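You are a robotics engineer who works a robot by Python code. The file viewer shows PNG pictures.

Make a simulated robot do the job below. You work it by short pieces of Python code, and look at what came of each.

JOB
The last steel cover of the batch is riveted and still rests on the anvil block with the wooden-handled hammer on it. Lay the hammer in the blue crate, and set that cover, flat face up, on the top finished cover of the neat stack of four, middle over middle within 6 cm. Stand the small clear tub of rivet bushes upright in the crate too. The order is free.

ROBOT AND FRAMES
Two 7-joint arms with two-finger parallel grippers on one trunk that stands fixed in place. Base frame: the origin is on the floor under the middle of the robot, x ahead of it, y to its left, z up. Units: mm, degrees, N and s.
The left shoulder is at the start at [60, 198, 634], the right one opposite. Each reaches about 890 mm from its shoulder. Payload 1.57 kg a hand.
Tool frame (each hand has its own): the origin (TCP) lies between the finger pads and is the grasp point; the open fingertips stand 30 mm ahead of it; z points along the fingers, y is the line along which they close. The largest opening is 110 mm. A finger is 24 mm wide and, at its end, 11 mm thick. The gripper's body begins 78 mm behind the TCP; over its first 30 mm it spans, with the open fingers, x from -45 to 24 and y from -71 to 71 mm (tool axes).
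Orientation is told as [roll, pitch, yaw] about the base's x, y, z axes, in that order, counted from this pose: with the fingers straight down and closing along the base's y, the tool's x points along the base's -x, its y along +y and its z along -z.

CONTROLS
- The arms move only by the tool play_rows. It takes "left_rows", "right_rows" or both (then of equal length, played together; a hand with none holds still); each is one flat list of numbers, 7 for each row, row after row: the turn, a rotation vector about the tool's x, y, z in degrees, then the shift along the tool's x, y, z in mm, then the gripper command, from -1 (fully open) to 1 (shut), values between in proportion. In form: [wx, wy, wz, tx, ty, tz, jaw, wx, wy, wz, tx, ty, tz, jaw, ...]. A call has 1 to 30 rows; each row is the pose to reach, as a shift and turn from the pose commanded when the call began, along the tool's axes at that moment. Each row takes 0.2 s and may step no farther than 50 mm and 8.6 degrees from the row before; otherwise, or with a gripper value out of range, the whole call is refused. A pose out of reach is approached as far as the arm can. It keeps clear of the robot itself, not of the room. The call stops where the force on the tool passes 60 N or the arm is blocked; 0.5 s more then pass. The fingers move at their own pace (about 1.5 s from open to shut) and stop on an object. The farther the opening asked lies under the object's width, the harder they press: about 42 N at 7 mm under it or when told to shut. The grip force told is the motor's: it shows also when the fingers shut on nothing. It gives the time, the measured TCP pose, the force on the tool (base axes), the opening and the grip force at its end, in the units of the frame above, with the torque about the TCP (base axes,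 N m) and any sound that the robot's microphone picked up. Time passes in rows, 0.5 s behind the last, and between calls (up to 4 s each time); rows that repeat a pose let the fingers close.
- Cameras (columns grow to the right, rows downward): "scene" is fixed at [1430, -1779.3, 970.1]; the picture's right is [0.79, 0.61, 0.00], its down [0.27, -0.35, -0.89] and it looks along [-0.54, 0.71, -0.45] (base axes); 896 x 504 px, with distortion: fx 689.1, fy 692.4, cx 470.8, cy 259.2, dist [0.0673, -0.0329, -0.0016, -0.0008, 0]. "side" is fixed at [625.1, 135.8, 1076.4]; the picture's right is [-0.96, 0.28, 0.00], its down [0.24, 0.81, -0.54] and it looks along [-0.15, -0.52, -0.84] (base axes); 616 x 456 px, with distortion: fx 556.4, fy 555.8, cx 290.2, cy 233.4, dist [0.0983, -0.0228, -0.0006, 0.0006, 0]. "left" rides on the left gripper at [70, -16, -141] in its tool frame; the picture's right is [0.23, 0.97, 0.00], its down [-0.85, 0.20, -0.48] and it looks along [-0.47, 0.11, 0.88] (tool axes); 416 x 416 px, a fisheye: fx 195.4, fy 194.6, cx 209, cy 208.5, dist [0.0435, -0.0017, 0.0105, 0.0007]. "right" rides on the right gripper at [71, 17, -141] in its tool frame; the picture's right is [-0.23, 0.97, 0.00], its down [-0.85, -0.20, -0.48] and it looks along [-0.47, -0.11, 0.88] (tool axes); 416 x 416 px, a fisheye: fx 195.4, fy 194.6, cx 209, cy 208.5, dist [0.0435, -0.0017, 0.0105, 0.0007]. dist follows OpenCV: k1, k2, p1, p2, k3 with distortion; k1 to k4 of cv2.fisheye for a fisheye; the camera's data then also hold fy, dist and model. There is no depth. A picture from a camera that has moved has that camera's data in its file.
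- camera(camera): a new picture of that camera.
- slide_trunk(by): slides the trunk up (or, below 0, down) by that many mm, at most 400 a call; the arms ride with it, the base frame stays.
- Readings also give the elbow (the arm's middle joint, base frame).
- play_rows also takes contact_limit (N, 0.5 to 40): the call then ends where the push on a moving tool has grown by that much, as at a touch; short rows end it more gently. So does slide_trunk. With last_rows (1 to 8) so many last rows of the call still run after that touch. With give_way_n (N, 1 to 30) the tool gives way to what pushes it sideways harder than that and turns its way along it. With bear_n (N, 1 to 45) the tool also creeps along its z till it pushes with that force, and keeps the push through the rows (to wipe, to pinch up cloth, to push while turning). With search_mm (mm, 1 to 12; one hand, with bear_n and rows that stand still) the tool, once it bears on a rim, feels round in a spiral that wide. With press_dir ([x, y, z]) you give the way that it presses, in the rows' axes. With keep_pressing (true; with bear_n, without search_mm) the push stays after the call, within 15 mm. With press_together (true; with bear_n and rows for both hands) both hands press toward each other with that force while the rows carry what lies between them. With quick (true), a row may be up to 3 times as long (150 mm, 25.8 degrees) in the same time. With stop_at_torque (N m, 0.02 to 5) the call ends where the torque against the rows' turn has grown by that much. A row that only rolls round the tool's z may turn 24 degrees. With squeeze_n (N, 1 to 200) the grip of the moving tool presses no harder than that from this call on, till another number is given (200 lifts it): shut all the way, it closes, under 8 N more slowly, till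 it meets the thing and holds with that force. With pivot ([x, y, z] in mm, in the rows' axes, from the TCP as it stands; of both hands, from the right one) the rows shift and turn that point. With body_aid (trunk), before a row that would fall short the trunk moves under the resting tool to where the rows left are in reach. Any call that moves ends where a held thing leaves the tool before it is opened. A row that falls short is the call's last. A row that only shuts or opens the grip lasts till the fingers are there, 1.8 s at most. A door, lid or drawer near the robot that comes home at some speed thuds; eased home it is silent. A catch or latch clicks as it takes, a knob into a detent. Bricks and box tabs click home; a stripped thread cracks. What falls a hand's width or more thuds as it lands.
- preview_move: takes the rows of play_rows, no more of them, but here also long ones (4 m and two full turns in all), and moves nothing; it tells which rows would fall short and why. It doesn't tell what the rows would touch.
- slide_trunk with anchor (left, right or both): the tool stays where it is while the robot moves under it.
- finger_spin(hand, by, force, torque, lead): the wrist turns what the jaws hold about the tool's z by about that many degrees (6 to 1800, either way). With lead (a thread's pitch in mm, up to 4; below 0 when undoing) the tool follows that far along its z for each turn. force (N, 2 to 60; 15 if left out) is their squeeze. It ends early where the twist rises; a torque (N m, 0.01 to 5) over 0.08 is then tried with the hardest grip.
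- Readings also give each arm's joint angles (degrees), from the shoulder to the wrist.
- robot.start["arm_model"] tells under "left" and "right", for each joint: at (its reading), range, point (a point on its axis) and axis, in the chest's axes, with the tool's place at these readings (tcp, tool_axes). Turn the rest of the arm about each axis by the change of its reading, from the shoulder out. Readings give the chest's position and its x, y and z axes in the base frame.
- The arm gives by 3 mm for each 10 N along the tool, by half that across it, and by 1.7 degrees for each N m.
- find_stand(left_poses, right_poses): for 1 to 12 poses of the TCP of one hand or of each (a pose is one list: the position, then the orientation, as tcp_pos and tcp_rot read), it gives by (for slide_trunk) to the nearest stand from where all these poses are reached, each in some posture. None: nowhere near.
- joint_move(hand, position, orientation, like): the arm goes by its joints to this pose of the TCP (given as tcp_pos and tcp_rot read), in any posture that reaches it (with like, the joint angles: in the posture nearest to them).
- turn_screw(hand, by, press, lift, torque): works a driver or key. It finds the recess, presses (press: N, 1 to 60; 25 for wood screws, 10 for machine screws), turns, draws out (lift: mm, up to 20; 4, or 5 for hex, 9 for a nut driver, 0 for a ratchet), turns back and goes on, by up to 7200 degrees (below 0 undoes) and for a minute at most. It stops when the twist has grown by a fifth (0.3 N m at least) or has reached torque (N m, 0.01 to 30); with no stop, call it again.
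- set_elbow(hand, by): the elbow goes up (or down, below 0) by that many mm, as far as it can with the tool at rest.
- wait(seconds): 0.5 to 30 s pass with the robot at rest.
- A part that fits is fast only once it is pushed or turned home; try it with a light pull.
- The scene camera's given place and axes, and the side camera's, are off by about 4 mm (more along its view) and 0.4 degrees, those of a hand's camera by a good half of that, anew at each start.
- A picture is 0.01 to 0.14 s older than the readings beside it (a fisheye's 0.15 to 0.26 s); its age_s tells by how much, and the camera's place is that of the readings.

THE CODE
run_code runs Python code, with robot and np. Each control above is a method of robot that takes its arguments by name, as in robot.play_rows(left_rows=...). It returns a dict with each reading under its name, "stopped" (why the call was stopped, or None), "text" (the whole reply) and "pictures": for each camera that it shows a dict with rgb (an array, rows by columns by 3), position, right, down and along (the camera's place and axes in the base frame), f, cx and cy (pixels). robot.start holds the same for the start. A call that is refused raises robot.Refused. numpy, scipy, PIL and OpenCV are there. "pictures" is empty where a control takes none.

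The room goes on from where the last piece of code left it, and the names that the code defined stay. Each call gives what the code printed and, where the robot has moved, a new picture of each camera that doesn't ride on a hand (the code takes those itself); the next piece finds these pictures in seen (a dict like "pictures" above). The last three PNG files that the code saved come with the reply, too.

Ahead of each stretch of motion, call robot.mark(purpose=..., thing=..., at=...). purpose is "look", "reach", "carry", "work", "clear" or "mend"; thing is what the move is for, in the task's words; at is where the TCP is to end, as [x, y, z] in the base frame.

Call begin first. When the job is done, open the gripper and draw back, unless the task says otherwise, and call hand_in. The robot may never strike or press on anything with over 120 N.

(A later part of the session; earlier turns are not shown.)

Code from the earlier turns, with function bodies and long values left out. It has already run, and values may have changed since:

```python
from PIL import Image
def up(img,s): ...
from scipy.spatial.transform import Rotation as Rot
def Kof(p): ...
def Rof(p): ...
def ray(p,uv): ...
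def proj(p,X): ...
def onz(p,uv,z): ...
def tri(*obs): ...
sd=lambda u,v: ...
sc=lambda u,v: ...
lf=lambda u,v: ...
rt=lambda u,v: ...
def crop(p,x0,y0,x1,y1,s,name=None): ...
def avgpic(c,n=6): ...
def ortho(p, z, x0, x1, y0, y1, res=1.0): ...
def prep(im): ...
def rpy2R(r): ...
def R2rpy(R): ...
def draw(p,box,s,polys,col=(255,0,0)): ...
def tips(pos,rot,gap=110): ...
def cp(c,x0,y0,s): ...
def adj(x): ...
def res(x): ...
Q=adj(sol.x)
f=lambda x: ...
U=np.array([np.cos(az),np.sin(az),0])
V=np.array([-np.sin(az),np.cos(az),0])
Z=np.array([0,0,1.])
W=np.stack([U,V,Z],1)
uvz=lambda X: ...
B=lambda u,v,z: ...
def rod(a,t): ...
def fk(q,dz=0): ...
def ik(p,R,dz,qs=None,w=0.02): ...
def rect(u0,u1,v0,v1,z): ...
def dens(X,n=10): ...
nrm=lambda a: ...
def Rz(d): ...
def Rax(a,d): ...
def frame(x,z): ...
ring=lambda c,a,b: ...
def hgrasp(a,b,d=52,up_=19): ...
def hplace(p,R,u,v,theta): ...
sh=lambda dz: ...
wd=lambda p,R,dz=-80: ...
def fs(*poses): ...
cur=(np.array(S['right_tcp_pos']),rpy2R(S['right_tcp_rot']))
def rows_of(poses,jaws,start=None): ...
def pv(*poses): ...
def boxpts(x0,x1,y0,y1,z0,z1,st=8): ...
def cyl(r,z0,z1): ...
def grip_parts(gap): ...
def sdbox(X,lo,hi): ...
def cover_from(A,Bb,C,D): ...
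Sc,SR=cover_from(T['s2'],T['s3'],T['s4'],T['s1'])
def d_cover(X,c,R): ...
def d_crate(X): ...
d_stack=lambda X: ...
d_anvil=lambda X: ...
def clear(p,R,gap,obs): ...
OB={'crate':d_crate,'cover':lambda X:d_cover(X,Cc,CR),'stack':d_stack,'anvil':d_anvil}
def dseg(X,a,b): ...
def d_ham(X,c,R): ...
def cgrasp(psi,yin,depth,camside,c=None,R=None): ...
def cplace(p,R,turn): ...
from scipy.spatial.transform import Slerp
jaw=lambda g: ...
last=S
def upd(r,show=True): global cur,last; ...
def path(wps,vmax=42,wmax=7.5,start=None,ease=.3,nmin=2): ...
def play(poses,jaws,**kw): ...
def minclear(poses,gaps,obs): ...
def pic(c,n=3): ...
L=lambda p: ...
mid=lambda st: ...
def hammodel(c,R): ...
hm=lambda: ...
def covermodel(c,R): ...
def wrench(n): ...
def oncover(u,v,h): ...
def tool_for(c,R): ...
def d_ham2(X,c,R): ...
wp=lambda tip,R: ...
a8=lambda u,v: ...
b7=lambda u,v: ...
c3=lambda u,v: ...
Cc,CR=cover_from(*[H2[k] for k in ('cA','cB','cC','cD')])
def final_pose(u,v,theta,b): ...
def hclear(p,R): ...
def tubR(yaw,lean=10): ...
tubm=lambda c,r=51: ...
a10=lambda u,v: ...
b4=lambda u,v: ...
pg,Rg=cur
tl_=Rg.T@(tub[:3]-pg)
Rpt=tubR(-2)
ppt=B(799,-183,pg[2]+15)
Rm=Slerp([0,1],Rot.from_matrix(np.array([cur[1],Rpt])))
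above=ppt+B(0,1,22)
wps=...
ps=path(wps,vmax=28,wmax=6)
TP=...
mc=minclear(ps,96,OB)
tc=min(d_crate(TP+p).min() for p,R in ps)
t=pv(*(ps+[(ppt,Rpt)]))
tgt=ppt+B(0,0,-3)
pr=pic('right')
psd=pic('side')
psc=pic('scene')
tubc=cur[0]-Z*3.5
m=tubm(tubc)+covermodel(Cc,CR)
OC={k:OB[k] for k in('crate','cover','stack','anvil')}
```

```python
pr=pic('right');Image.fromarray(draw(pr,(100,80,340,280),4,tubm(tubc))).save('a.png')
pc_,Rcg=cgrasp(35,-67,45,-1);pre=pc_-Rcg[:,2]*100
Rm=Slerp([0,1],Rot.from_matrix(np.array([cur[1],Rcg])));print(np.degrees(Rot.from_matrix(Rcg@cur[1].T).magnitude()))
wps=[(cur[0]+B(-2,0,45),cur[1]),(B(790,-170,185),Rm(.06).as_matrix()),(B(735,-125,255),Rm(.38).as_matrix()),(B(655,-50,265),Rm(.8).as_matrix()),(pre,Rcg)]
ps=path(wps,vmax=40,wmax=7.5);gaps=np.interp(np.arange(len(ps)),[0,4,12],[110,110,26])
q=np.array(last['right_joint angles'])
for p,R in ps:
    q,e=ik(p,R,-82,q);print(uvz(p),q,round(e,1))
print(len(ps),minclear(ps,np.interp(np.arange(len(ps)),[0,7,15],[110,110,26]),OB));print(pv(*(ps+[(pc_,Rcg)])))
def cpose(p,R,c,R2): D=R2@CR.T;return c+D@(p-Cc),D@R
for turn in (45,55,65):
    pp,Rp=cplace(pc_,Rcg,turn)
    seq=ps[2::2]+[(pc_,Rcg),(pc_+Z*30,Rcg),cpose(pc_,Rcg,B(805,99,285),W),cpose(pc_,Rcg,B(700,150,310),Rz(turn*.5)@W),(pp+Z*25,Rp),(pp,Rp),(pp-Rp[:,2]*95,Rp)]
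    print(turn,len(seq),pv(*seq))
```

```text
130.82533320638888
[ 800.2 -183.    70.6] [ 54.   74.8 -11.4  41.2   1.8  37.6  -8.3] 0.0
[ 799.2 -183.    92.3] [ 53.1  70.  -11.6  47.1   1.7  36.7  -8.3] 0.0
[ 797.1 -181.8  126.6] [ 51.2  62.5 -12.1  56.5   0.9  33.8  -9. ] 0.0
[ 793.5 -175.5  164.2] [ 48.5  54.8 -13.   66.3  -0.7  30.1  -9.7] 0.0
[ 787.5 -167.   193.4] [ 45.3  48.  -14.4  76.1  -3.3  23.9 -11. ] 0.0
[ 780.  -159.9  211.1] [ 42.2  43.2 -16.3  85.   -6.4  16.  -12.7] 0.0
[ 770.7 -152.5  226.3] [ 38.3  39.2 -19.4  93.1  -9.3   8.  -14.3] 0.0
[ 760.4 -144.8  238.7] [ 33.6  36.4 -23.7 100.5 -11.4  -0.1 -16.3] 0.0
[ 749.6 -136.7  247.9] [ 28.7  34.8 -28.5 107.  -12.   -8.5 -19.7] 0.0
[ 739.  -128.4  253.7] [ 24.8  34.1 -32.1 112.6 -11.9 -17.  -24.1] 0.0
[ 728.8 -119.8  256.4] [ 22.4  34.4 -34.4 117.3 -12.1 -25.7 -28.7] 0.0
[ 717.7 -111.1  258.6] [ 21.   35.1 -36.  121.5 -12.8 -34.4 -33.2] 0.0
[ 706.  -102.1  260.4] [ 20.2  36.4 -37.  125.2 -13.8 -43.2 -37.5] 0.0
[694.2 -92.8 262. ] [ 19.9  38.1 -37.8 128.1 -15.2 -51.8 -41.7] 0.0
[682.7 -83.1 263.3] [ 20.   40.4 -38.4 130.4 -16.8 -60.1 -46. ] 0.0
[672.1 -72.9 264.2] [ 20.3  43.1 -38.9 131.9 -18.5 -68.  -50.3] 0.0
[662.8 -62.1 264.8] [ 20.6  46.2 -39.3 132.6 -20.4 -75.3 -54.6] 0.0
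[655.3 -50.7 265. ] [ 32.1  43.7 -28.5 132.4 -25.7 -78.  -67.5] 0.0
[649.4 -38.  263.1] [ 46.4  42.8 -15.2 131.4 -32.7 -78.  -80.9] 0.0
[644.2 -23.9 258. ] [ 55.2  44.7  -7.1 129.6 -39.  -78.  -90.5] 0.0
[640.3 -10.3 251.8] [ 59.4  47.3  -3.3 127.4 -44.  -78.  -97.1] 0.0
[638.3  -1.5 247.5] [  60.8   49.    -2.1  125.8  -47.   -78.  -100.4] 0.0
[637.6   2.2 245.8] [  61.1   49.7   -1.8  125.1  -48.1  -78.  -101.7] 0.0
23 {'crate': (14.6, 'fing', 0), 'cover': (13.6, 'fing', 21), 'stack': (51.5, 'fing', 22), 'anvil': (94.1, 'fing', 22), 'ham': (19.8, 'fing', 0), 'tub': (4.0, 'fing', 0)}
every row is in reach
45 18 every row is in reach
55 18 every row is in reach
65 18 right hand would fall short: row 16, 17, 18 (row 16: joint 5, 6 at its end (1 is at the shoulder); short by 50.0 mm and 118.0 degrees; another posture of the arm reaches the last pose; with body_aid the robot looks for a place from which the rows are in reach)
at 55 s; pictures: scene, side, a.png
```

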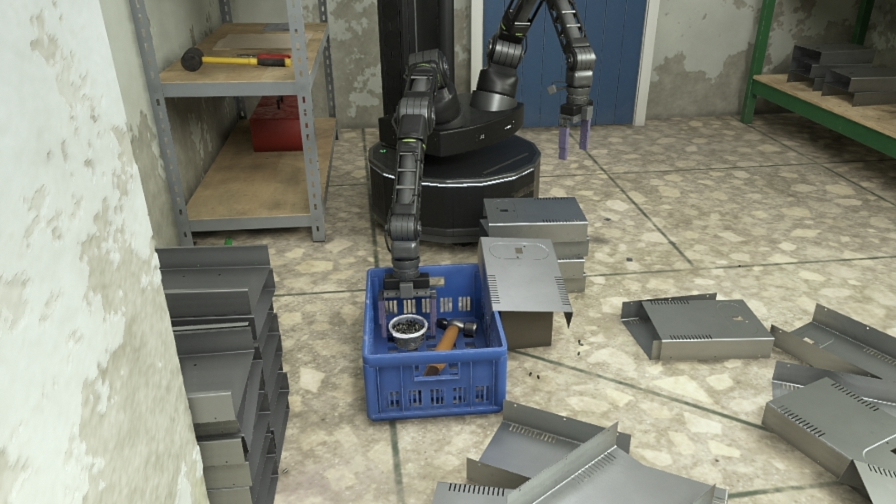

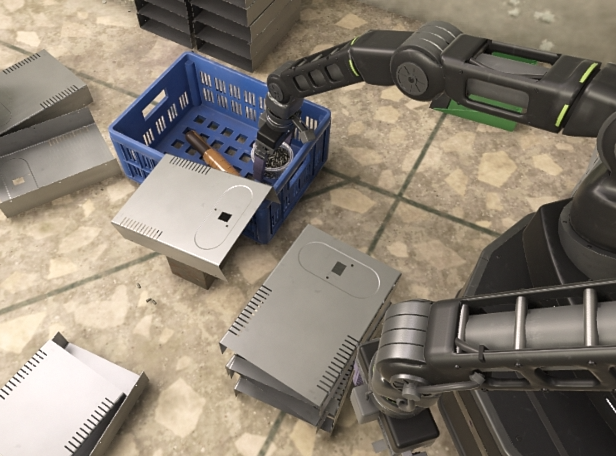

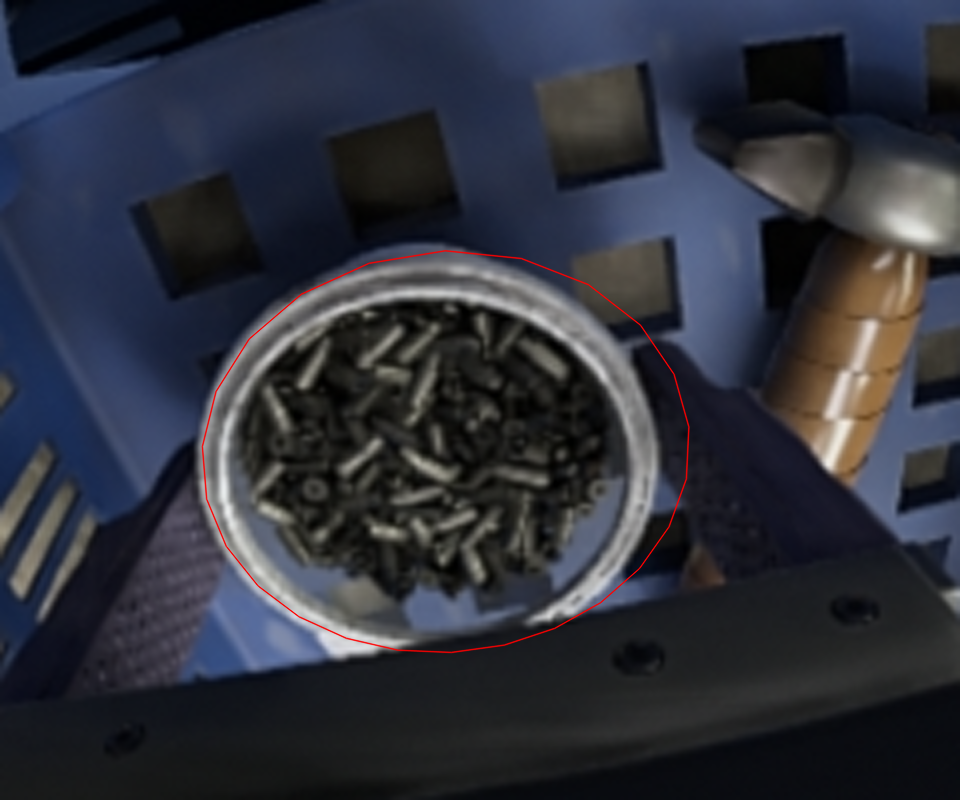

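```python
print('rack post',onz(Q['scene'],(318,240),0),onz(Q['scene'],(187,250),0))
Rs=lambda t,a:Rax(U,a)@Rm(t).as_matrix()
pre=pc_-Rcg[:,2]*103
wps=[(cur[0]+B(-2,-1,45),cur[1]),(B(790,-165,185),Rs(.03,6)),(B(738,-112,255),Rs(.36,18)),(B(655,-45,262),Rs(.8,14)),(pre,Rcg)]
ps=path(wps,vmax=40,wmax=7.5);gaps=np.interp(np.arange(len(ps)),[0,3,11],[110,110,26])
q=np.array(last['right_joint angles'])
for p,R in ps:
    q,e=ik(p,R,-82,q);print(q,end=' ')
mc=minclear(ps,np.interp(np.arange(len(ps)),[0,7,15],[110,110,26]),OC);t=pv(*(ps+[(pc_,Rcg)]));print(len(ps),mc,t)
for turn in (55,65):
    pp,Rp=cplace(pc_,Rcg,turn)
    seq=ps[2::2]+[(pc_,Rcg),(pc_+Z*30,Rcg),cpose(pc_,Rcg,B(805,99,285),W),cpose(pc_,Rcg,B(700,150,310),Rz(turn*.5)@W),(pp+Z*25,Rp),(pp,Rp),(pp-Rp[:,2]*95,Rp)]
    tt=pv(*seq);print(turn,tt)
    if turn==55: assert 'every row' in tt
assert 'every row' in t and min(v[0] for v in mc.values())>10
robot.mark(purpose='reach',thing='last steel cover',at=L(pc_))
play(ps,[jaw(g) for g in gaps],squeeze_n=200);print('err',(cur[0]-pre)@Rcg,Rot.from_matrix(Rcg.T@cur[1]).as_rotvec(degrees=True))
pr=pic('right');psd=pic('side');psc=pic('scene')
m=tubm(tubc)+covermodel(Cc,CR)+covermodel(Sc,SR)
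Image.fromarray(np.hstack([draw(psc,(350,180,600,400),4,m),draw(psd,(100,90,400,383),3,m)[:880].tolist()+[[[0,0,0]]*900]]).astype(np.uint8)).save('b.png')
Image.fromarray(draw(pr,(0,0,416,300),4,m+[dens(rect(750,848,25,170,185))]+tips(pc_,R2rpy(Rcg),26))).save('a.png')
```

```text
rack post [-239.6 -429.3    0. ] [-507.1 -735.3    0. ]
[ 54.1  74.8 -11.4  41.2   1.8  37.7  -8.4] [ 53.1  69.9 -11.6  47.1   1.7  36.7  -8.4] [ 52.7  62.6 -10.5  55.4   1.9  35.3 -10.1] [ 52.5  55.2  -8.6  63.4   2.5  34.2 -12.4] [ 53.1  48.1  -5.9  72.8   2.4  29.  -16.3] [ 54.6  42.1  -2.6  83.    1.3  19.9 -21.6] [ 58.1  37.2   2.5  91.9  -0.3  11.2 -27. ] [ 64.2  33.8   9.8  99.7  -3.4   3.  -31.7] [ 71.7  32.2  17.9 106.2  -9.2  -4.8 -34.3] [ 78.2  32.3  23.9 111.3 -16.8 -12.4 -35.2] [ 77.6  31.9  22.6 116.  -19.  -20.9 -39.3] [ 77.2  32.1  21.2 120.1 -21.1 -29.4 -44. ] [ 76.9  33.   19.9 123.6 -23.6 -37.6 -49. ] [ 76.8  34.6  18.5 126.3 -26.5 -45.4 -54.4] [ 76.8  36.6  17.  128.2 -30.  -52.6 -59.9] [ 76.7  39.   15.4 129.2 -33.9 -59.1 -65.5] [ 76.5  41.7  13.8 129.4 -38.1 -64.8 -71. ] [ 76.2  44.3  12.2 128.8 -42.4 -69.5 -76.5] [ 74.8  45.4  10.6 128.6 -44.6 -71.4 -82.6] [ 73.3  46.5   9.1 128.1 -46.5 -72.7 -88.9] [ 71.7  47.7   7.6 127.3 -48.2 -73.6 -95.1] [  70.1   48.8    6.3  126.4  -49.6  -74.2 -100.5] [  69.1   49.4    5.5  125.8  -50.4  -74.3 -103.9] [  68.7   49.7    5.2  125.5  -50.7  -74.3 -105.2] 24 {'crate': (13.6, 'fing', 1), 'cover': (16.1, 'fing', 22), 'stack': (51.4, 'fing', 23), 'anvil': (90.1, 'fing', 10)} every row is in reach
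55 every row is in reach
65 right hand would fall short: row 16, 17, 18 (row 16: joint 5, 6 at its end (1 is at the shoulder); short by 50.0 mm and 118.0 degrees; another posture of the arm reaches the last pose; with body_aid the robot looks for a place from which the rows are in reach)
time_s: 60.3
right_tcp_pos: [436.1, -460.8, 245.6]
right_tcp_rot: [-75.6, -3.6, 77.8]
right_contact_force: [-0.5, -0.7, -0.8]
right_torque: [0.02, -0.01, 0.01]
right_finger_gap: 25.9
right_finger_force: 0.1
right_joint angles: [75.7, 50.3, 12.2, 125.7, -52.2, -70.2, -108.5]
right_elbow: [130.6, -491.3, 622.9]
right joints allow a turn about the tool's z of: [340.0, -70.0]
trunk travel left (down, up): [-2.0, 588.0]
chest position: [1.1, -1.5, 552.1] 
uvz [634.4  -0.9 245.6]
err [ 0.7  1.2 -1.1] [-0.3  0.4  0.4]
at 60 s; pictures: scene, side, b.png, a.png
```

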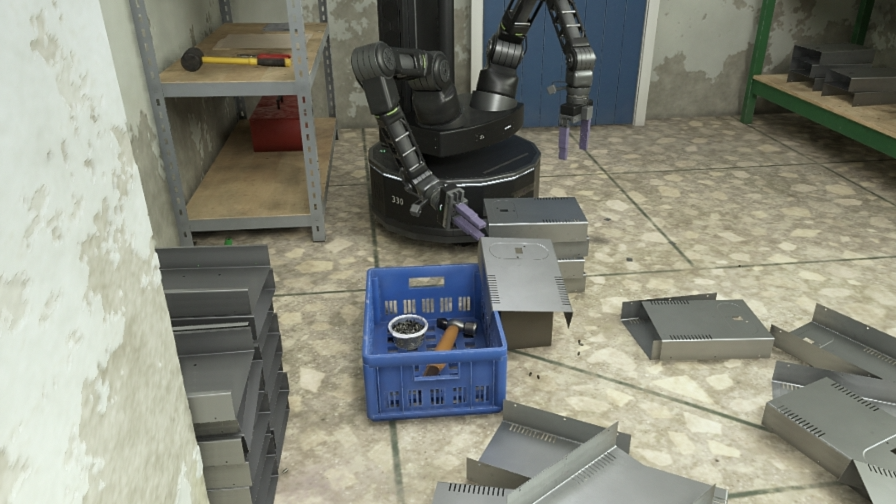

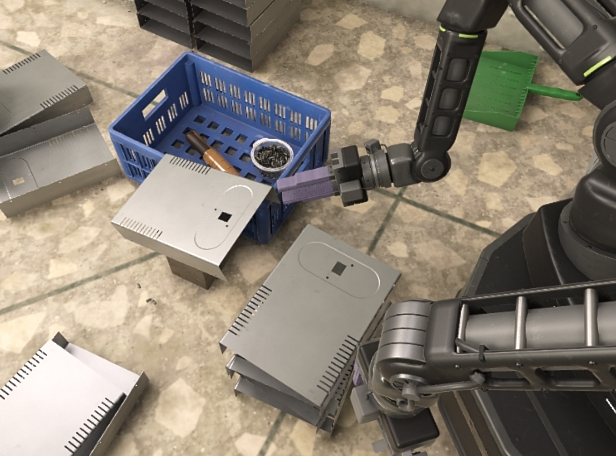

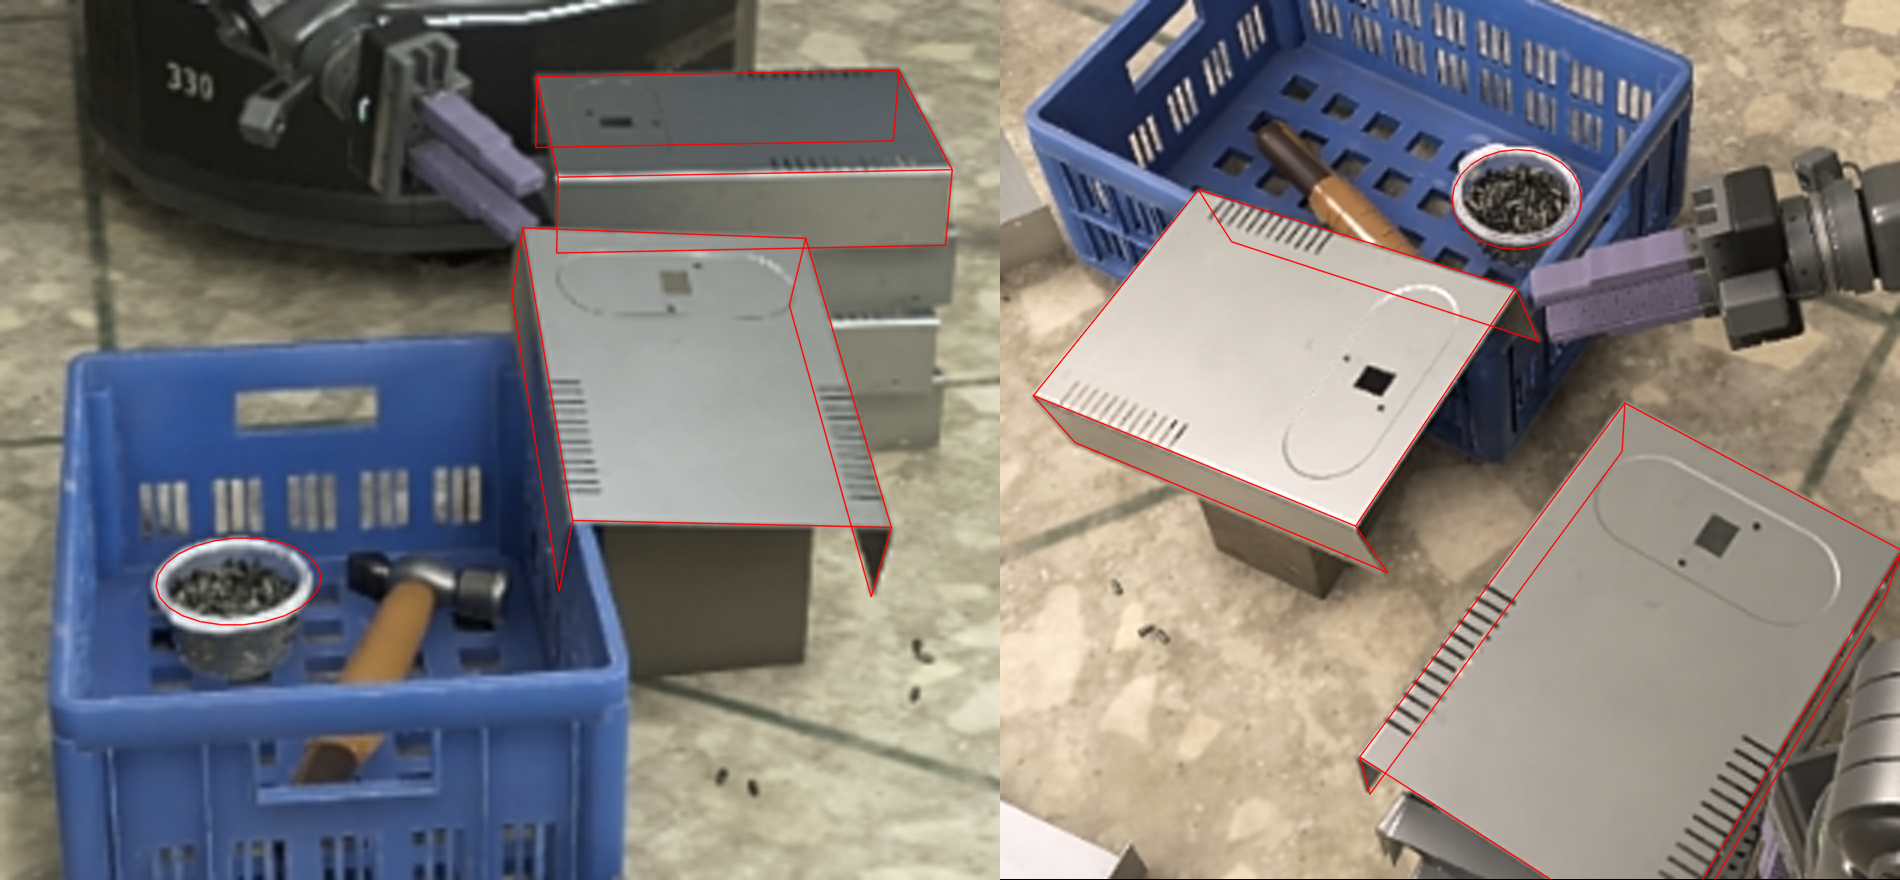

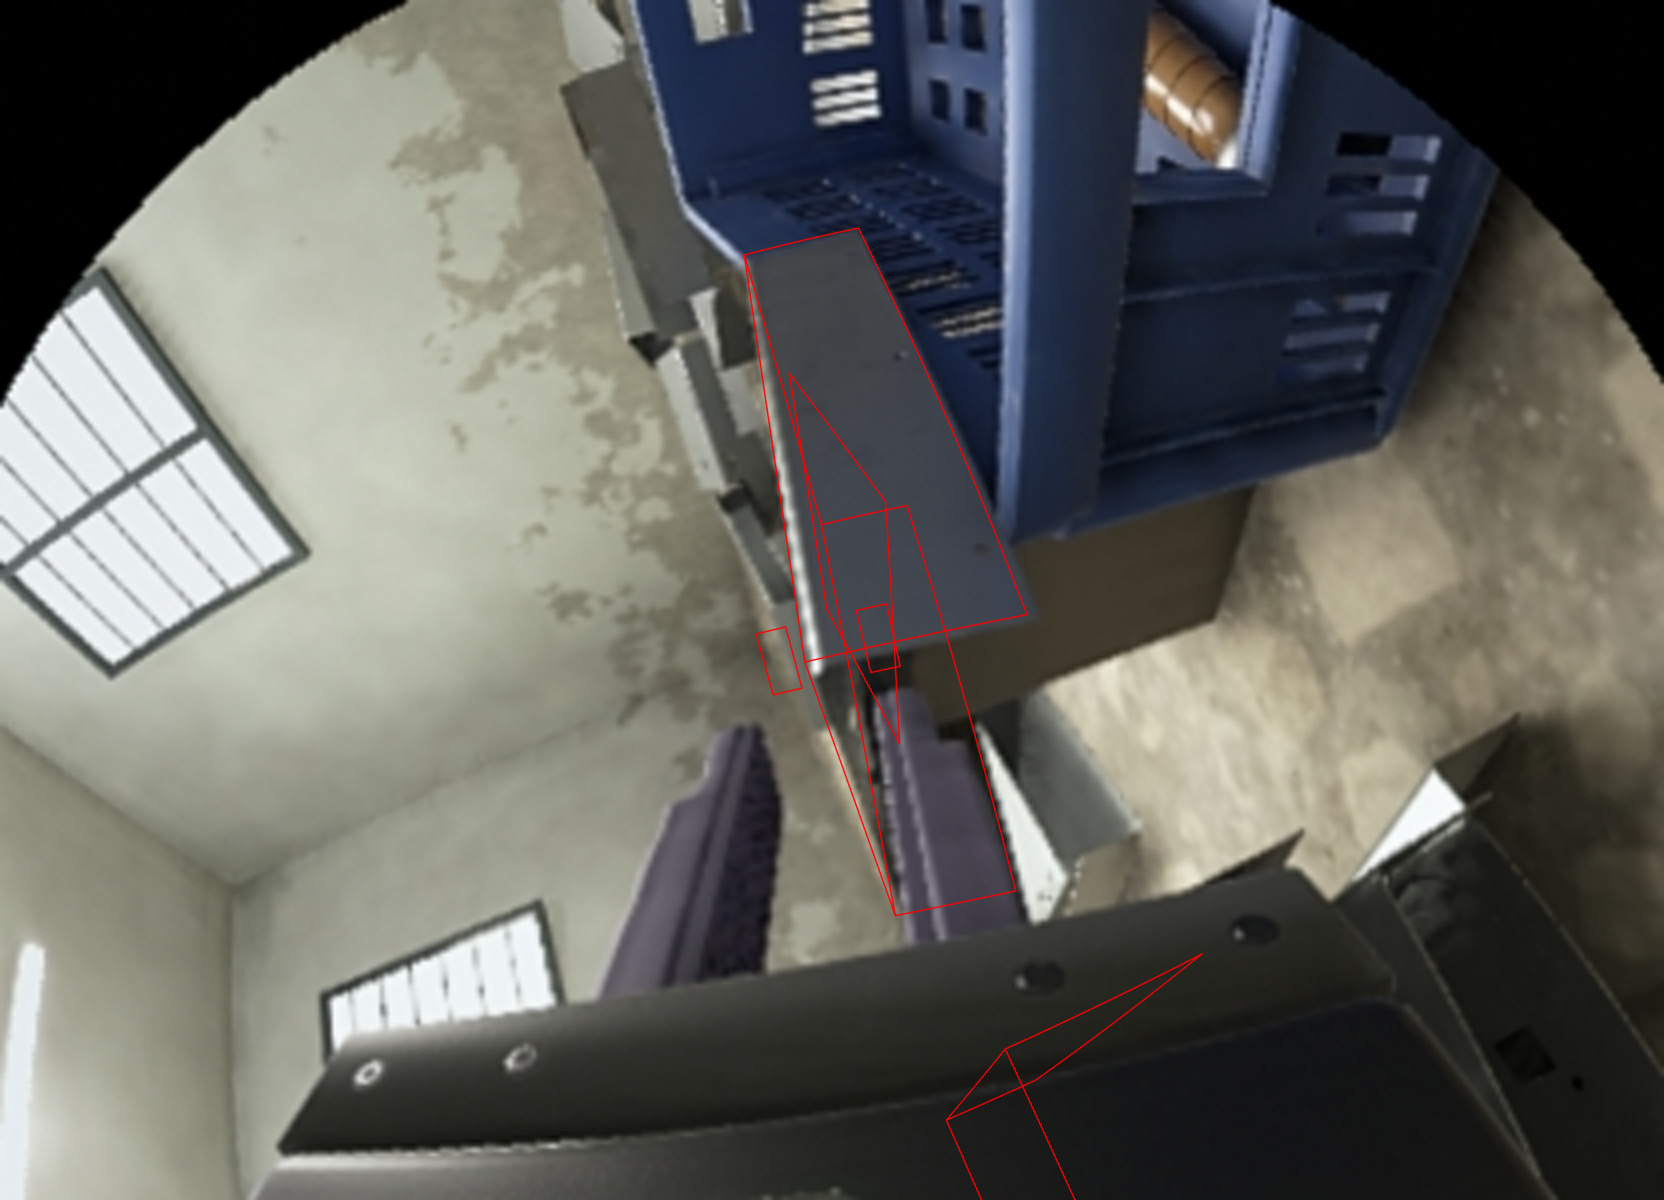

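```python
tg=pc_+Rcg@np.array([-1.5,0.5,0])
ps=path([(tg,Rcg)],vmax=20);print(minclear(ps,26,OC))
play(ps,jaw(26),contact_limit=3.5);print('err',(cur[0]-tg)@Rcg,Rot.from_matrix(Rcg.T@cur[1]).as_rotvec(degrees=True))
if np.linalg.norm(cur[0]-tg)<5:
    play([cur],1,squeeze_n=200)
pr=pic('right');psd=pic('side');psc=pic('scene')
m=covermodel(Cc,CR)+covermodel(Sc,SR)
Image.fromarray(np.hstack([draw(psc,(400,170,600,350),5,m),draw(psd,(100,90,400,390),3,m)])).save('b.png')
Image.fromarray(draw(pr,(0,0,416,300),3,m)).save('a.png')
```

```text
{'crate': (34.1, 'fing', 5), 'cover': (7.6, 'fing', 1), 'stack': (14.3, 'body', 6), 'anvil': (10.8, 'fing', 7)}
time_s: 64.9
right_tcp_pos: [538.0, -478.6, 222.8]
right_tcp_rot: [-76.2, -3.2, 78.3]
right_contact_force: [-0.1, -0.1, 0.4]
right_torque: [-0.03, 0.0, 0.04]
right_finger_gap: 25.9
right_finger_force: 0.0
right_joint angles: [67.1, 58.5, 16.5, 108.4, -44.9, -60.9, -106.9]
right_elbow: [183.6, -483.7, 591.0]
right joints allow a turn about the tool's z of: [360.0, -90.0]
trunk travel left (down, up): [-2.0, 588.0]
chest position: [1.2, -1.5, 552.6] 
uvz [717.5  60.8 222.8]
err [ 0.3 -2.1  1.8] [ 0.2  0.  -0.1]
time_s: 65.8
right_tcp_pos: [538.0, -479.1, 222.8]
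right_tcp_rot: [-75.8, -3.5, 78.7]
right_contact_force: [-0.6, -0.3, -0.2]
right_mean force: [0.17, -0.1, -0.24]
right_torque: [0.15, -0.01, 0.02]
right_finger_gap: 1.8
right_finger_force: 42.4
right_joint angles: [67.1, 58.3, 16.4, 108.2, -45.7, -60.4, -106.1]
right_elbow: [176.9, -483.2, 588.7]
right joints allow a turn about the tool's z of: [360.0, -90.0]
trunk travel left (down, up): [-2.0, 588.0]
chest position: [1.3, -1.6, 552.6] 
uvz [717.9  60.5 222.8]
at 66 s; pictures: scene, side, b.png, a.png
```

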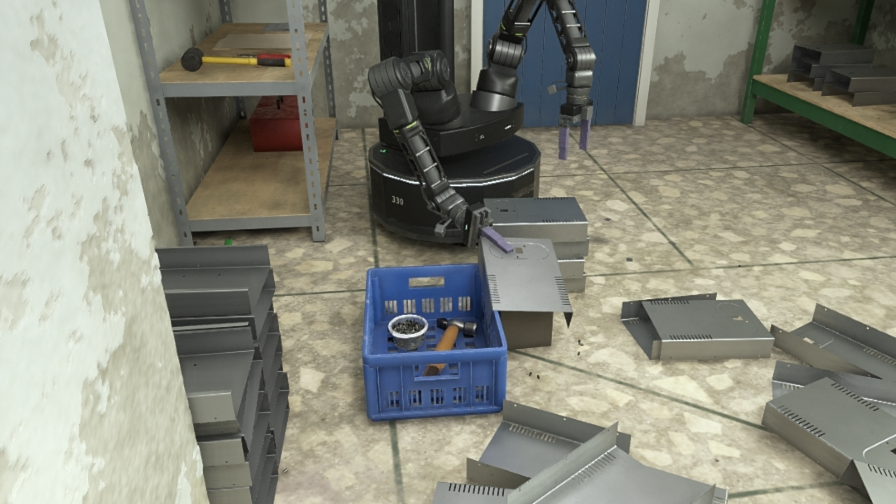

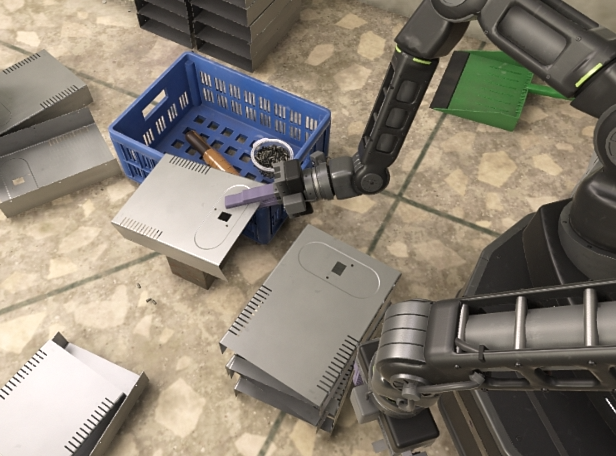

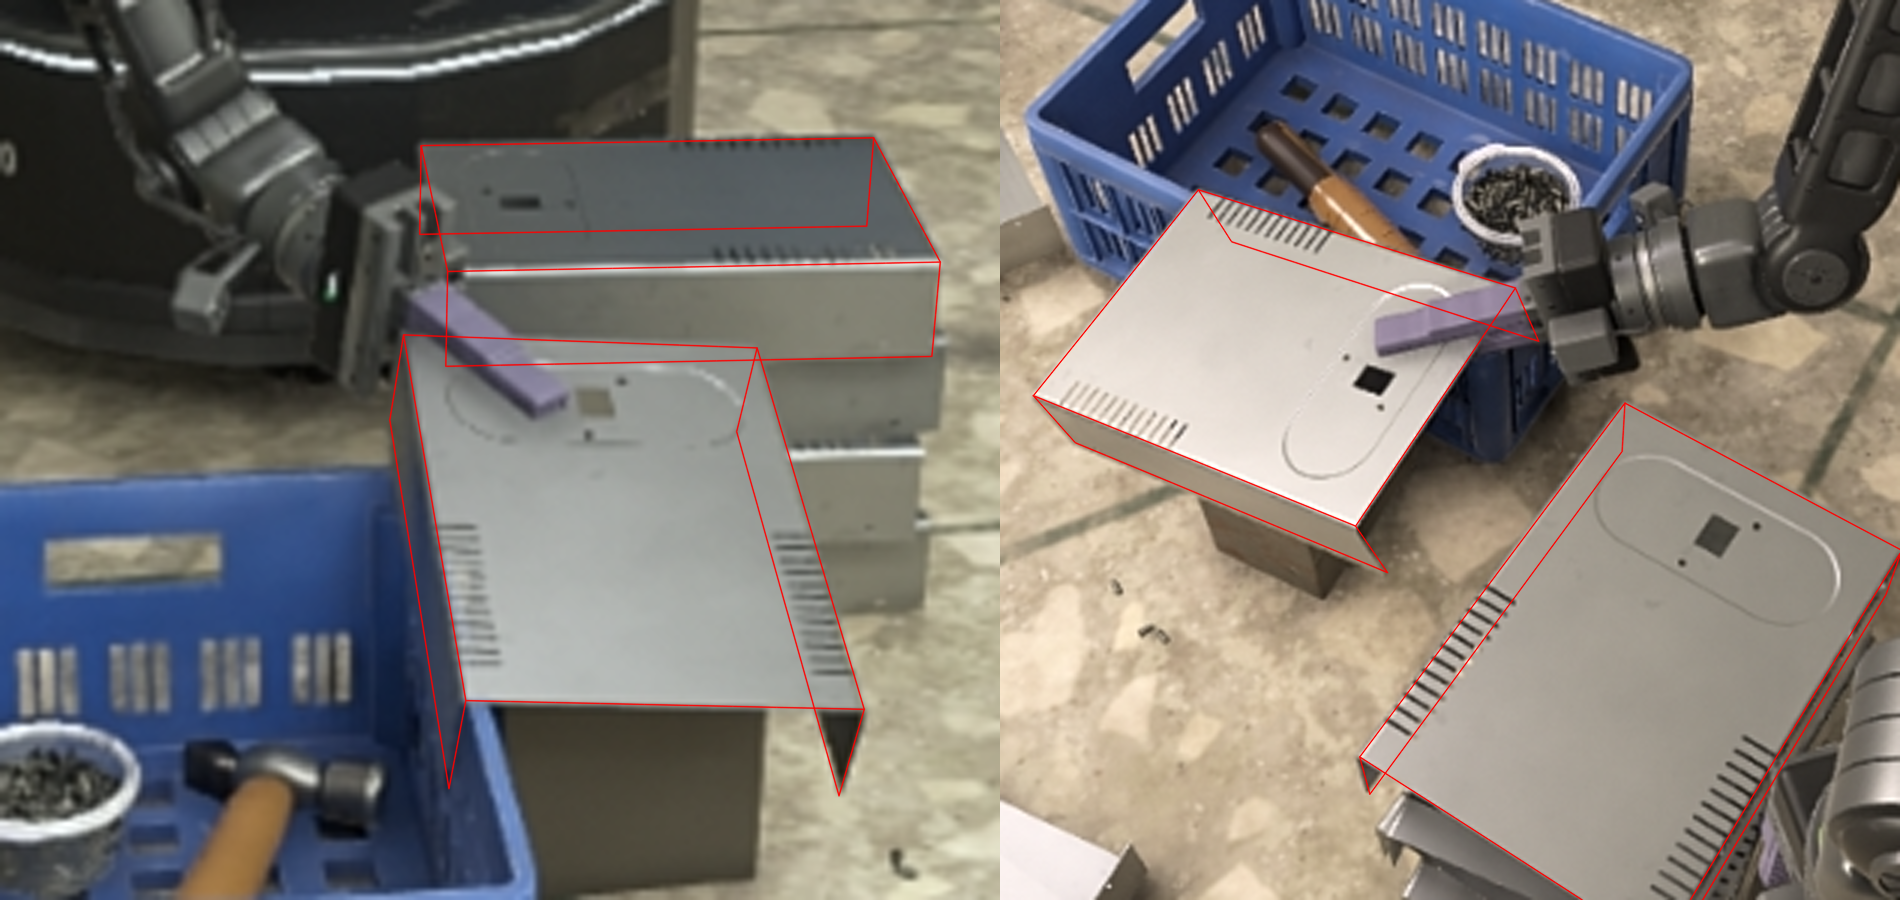

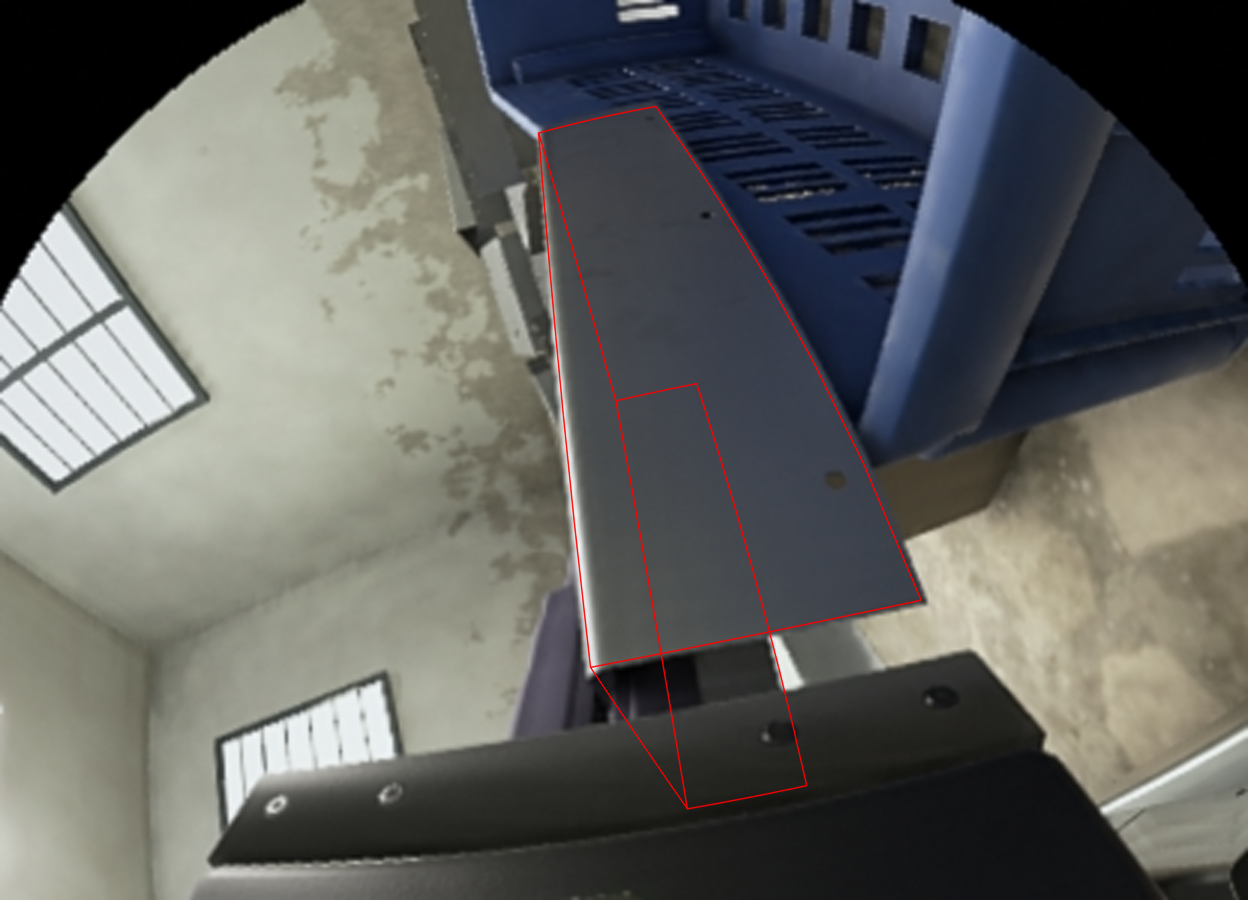

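```python
pg,Rg=cur
cl=(Rg.T@(Cc-pg),Rg.T@CR)
def tfor(c,R): Rt=R@cl[1].T;return c-Rt@cl[0],Rt
def cnow(p=None,R=None):
    if p is None:p,R=cur
    return p+R@cl[0],R@cl[1]
CP=np.vstack([boxpts(-134,134,-93,-92,-56,0),boxpts(-134,134,92,93,-56,0),boxpts(-134,134,-93,93,-1,0,15)])
def cclear(p,R):
    c,Rr=cnow(p,R);X=CP@Rr.T+c;return {k:round(float(OB[k](X).min())) for k in('crate','stack','anvil')}
OH={k:OB[k] for k in('crate','stack','anvil')}
sl=Slerp([0,1],Rot.from_matrix(np.array([CR,W])))
wps=[tfor(Cc+B(0,-1,22),sl(.12).as_matrix()),tfor(Cc+B(0,-2,62),sl(.55).as_matrix()),tfor(B(806,99,303),Rz(3)@W)]
ps=path(wps,vmax=14,wmax=4)
for a in ps:print(uvz(a[0]),cclear(*a),min(clear(*a,2,OH).values()))
pp,Rp=tfor(np.array([Sc[0],Sc[1],282]),Rz(52)@W)
t=pv(*ps);print(t);assert 'every row' in t and min(v[0] for v in minclear(ps,2,OH).values())>8
robot.mark(purpose='carry',thing='last steel cover',at=L(pp))
play(ps,1);print('err',uvz(cur[0]-wps[-1][0]),Rot.from_matrix(cur[1]@wps[-1][1].T).as_rotvec(degrees=True))
pr=pic('right');psd=pic('side');psc=pic('scene')
m=covermodel(*cnow())+covermodel(Sc,SR)
Image.fromarray(np.hstack([draw(psc,(420,160,620,340),5,m),draw(psd,(70,100,370,400),3,m)])).save('b.png')
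Image.fromarray(draw(pr,(0,0,416,300),3,m)).save('a.png')
```

```text
[717.8  60.3 225.8] {'crate': -5, 'stack': 59, 'anvil': 1} (18.7, 'body')
[717.5  59.8 233. ] {'crate': -4, 'stack': 60, 'anvil': 8} (23.3, 'body')
[717.   59.1 244.5] {'crate': -2, 'stack': 63, 'anvil': 15} (30.2, 'body')
[716.2  58.4 257.2] {'crate': -1, 'stack': 69, 'anvil': 16} (35.5, 'body')
[715.3  57.7 269.9] {'crate': 21, 'stack': 77, 'anvil': 18} (39.3, 'body')
[714.2  56.7 282.6] {'crate': 41, 'stack': 80, 'anvil': 34} (42.2, 'body')
[713.2  55.6 294.1] {'crate': 60, 'stack': 80, 'anvil': 51} (45.0, 'body')
[712.5  54.8 301.2] {'crate': 72, 'stack': 80, 'anvil': 60} (47.1, 'body')
[712.1  54.5 304.2] {'crate': 77, 'stack': 81, 'anvil': 64} (48.1, 'body')
every row is in reach
time_s: 68.0
right_tcp_pos: [527.9, -478.5, 303.3]
right_tcp_rot: [-89.9, 0.2, 81.9]
right_contact_force: [0.1, -0.3, -5.2]
right_torque: [0.14, 0.45, -0.04]
right_finger_gap: 1.8
right_finger_force: 41.7
right_joint angles: [74.8, 55.1, 22.3, 112.7, -56.5, -69.9, -108.8]
right_elbow: [145.7, -490.7, 606.1]
right joints allow a turn about the tool's z of: [360.0, -70.0]
trunk travel left (down, up): [-2.0, 588.0]
chest position: [0.9, -0.7, 555.9] 
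uvz [710.5  53.5 303.3]
err [-1.7 -1.  -0.9] [-0.3 -0.1 -0.1]
at 68 s; pictures: scene, side, b.png, a.png
```

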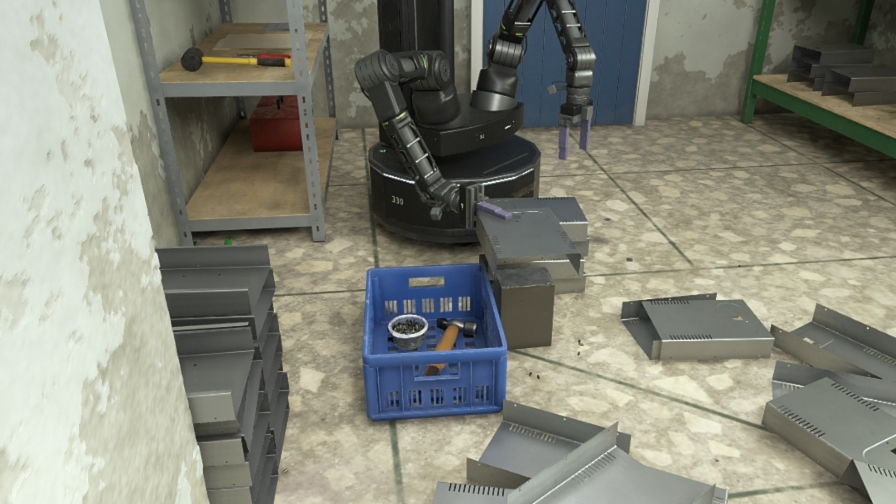

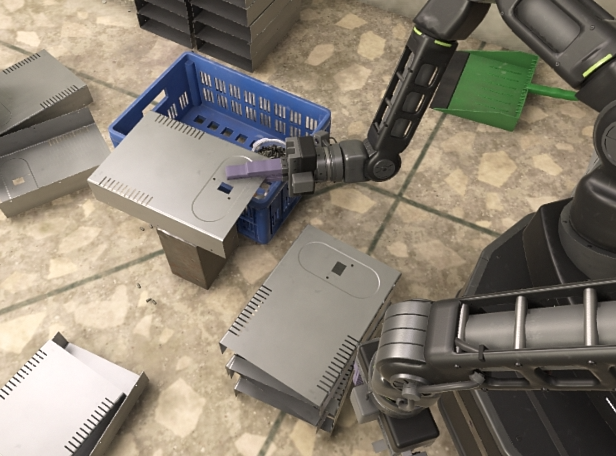

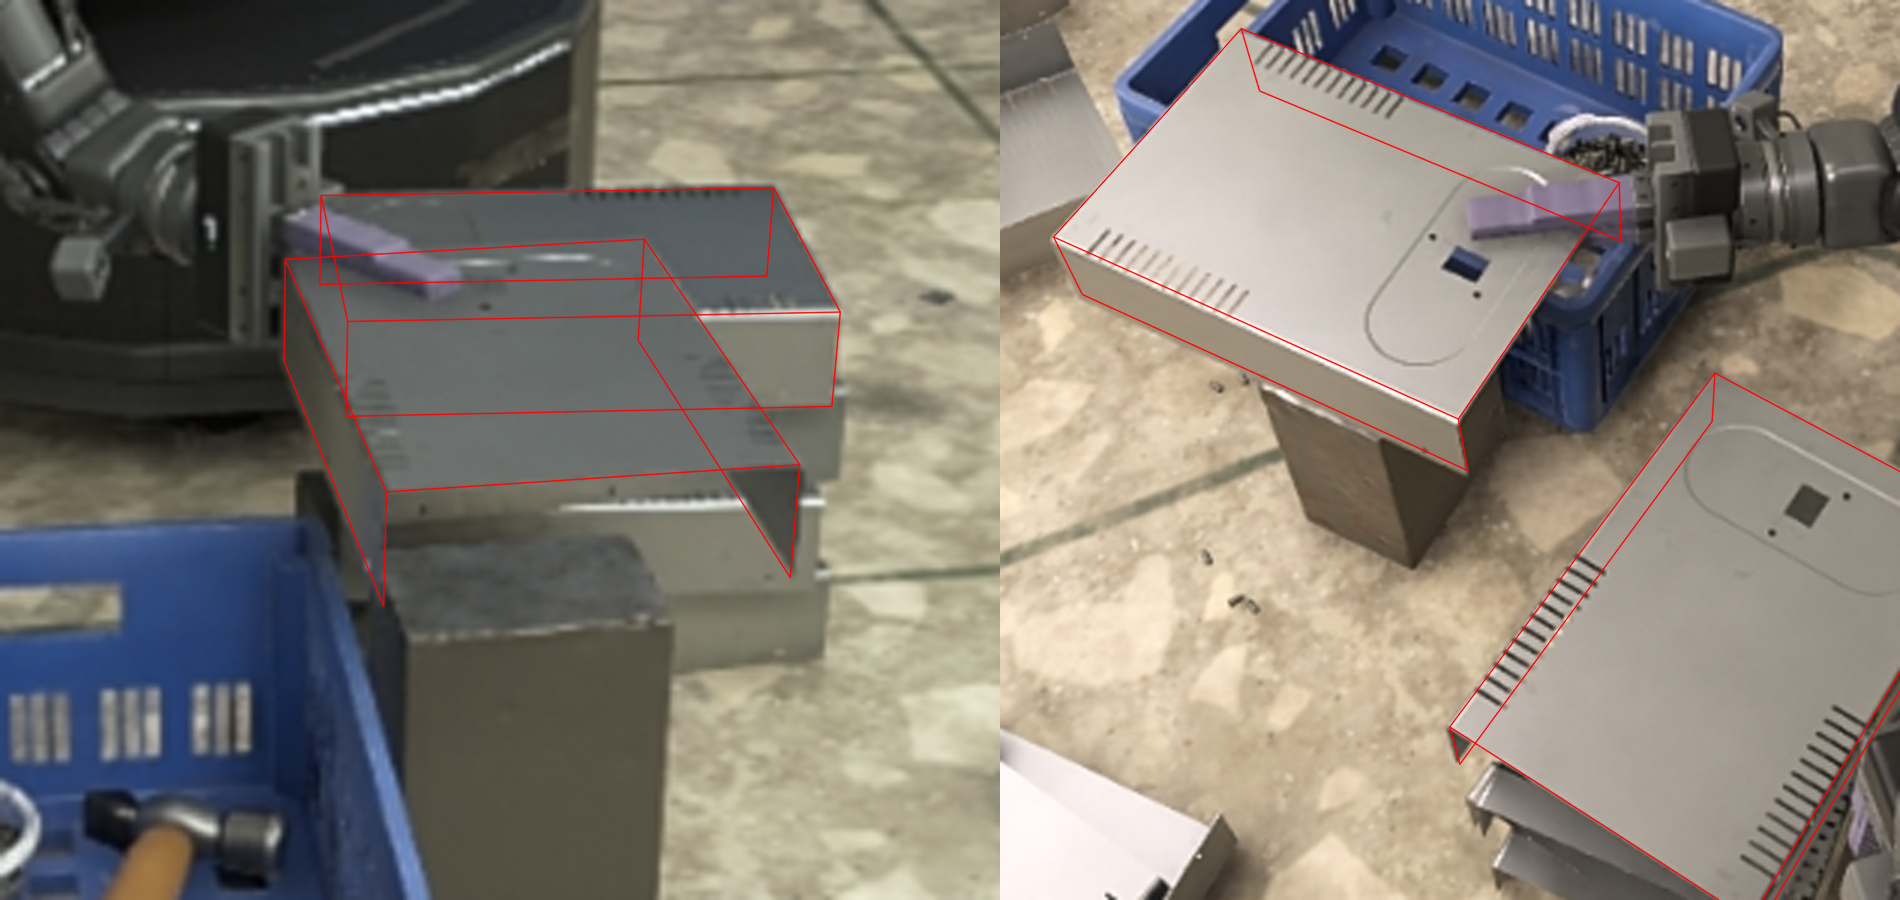

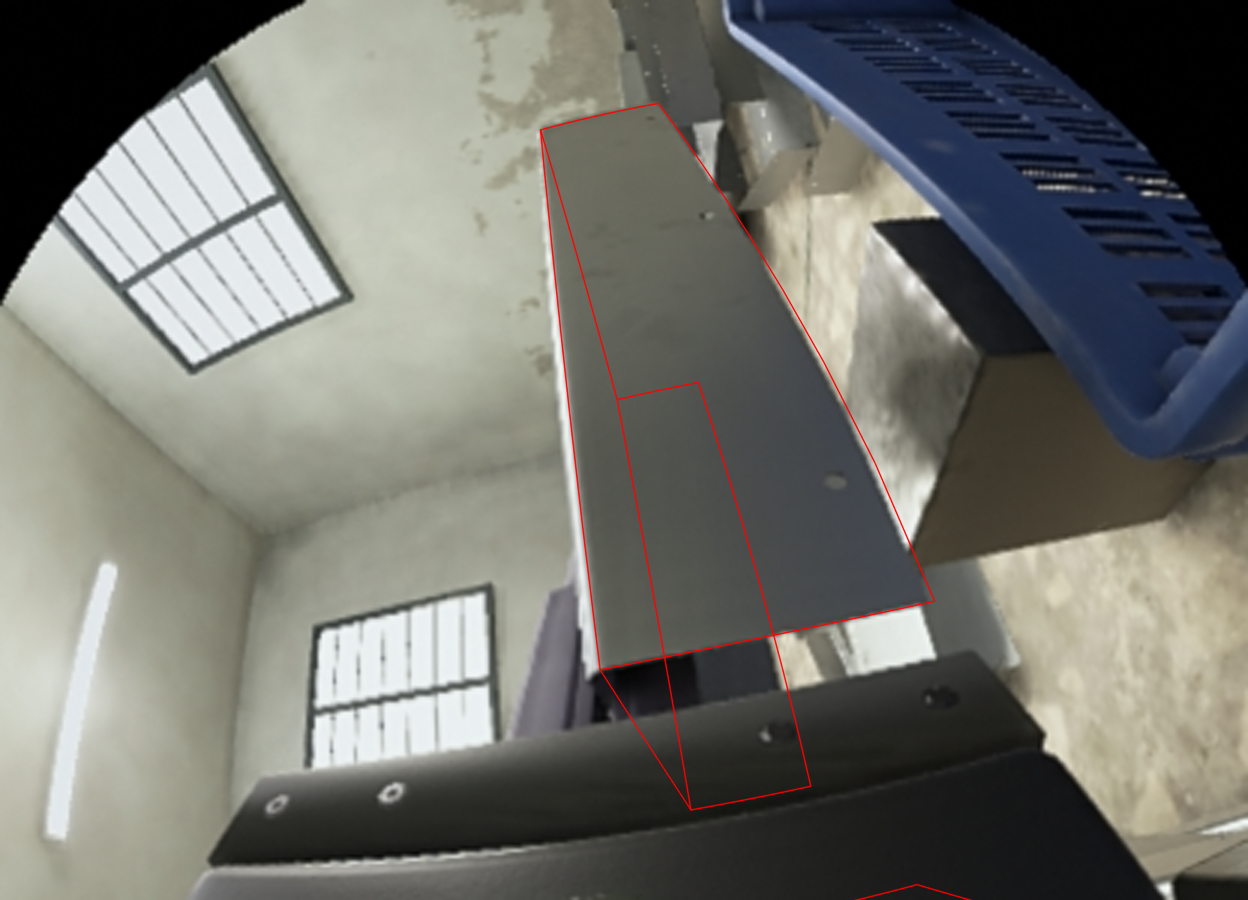

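```python
lp=np.array(last['left_tcp_pos']);lR=rpy2R(last['left_tcp_rot']);LP=np.vstack(list(grip_parts(110).values()))@lR.T+lp;print(lp)
Su=uvz(Sc)
def carry(turn):
    Rf=Rz(turn)@W
    wps=[tfor(B(690,135,315),Rz(3+(turn-3)*.45)@W),tfor(B(560,172,315),Rz(3+(turn-3)*.87)@W),tfor(B(Su[0],Su[1],302),Rf)]
    return path(wps,vmax=24,wmax=4.5),tfor(B(Su[0],Su[1],281.5),Rf)
for turn in (50,55,60,65,70):
    ps,(pp,Rp)=carry(turn)
    out=[(pp,Rp),(pp-Rp[:,2]*50,Rp),(pp-Rp[:,2]*95,Rp)]
    print(turn,len(ps),minclear(ps+out,24,OH)['stack'],min(cclear(*a)['stack'] for a in ps),'left',min(d_cover(LP,*cnow(*a)).min() for a in ps).round(),pv(*(ps+out)))
```

```text
[459.9  -6.5 359.2]
50 15 (28.1, 'fing', 15) 20 left 74.0 every row is in reach
55 15 (28.1, 'fing', 15) 20 left 73.0 every row is in reach
60 16 (28.0, 'fing', 16) 20 left 71.0 every row is in reach
65 17 (28.0, 'fing', 17) 20 left 67.0 every row is in reach
70 18 (27.9, 'fing', 18) 20 left 63.0 every row is in reach
at 68 s; pictures: scene, side
```

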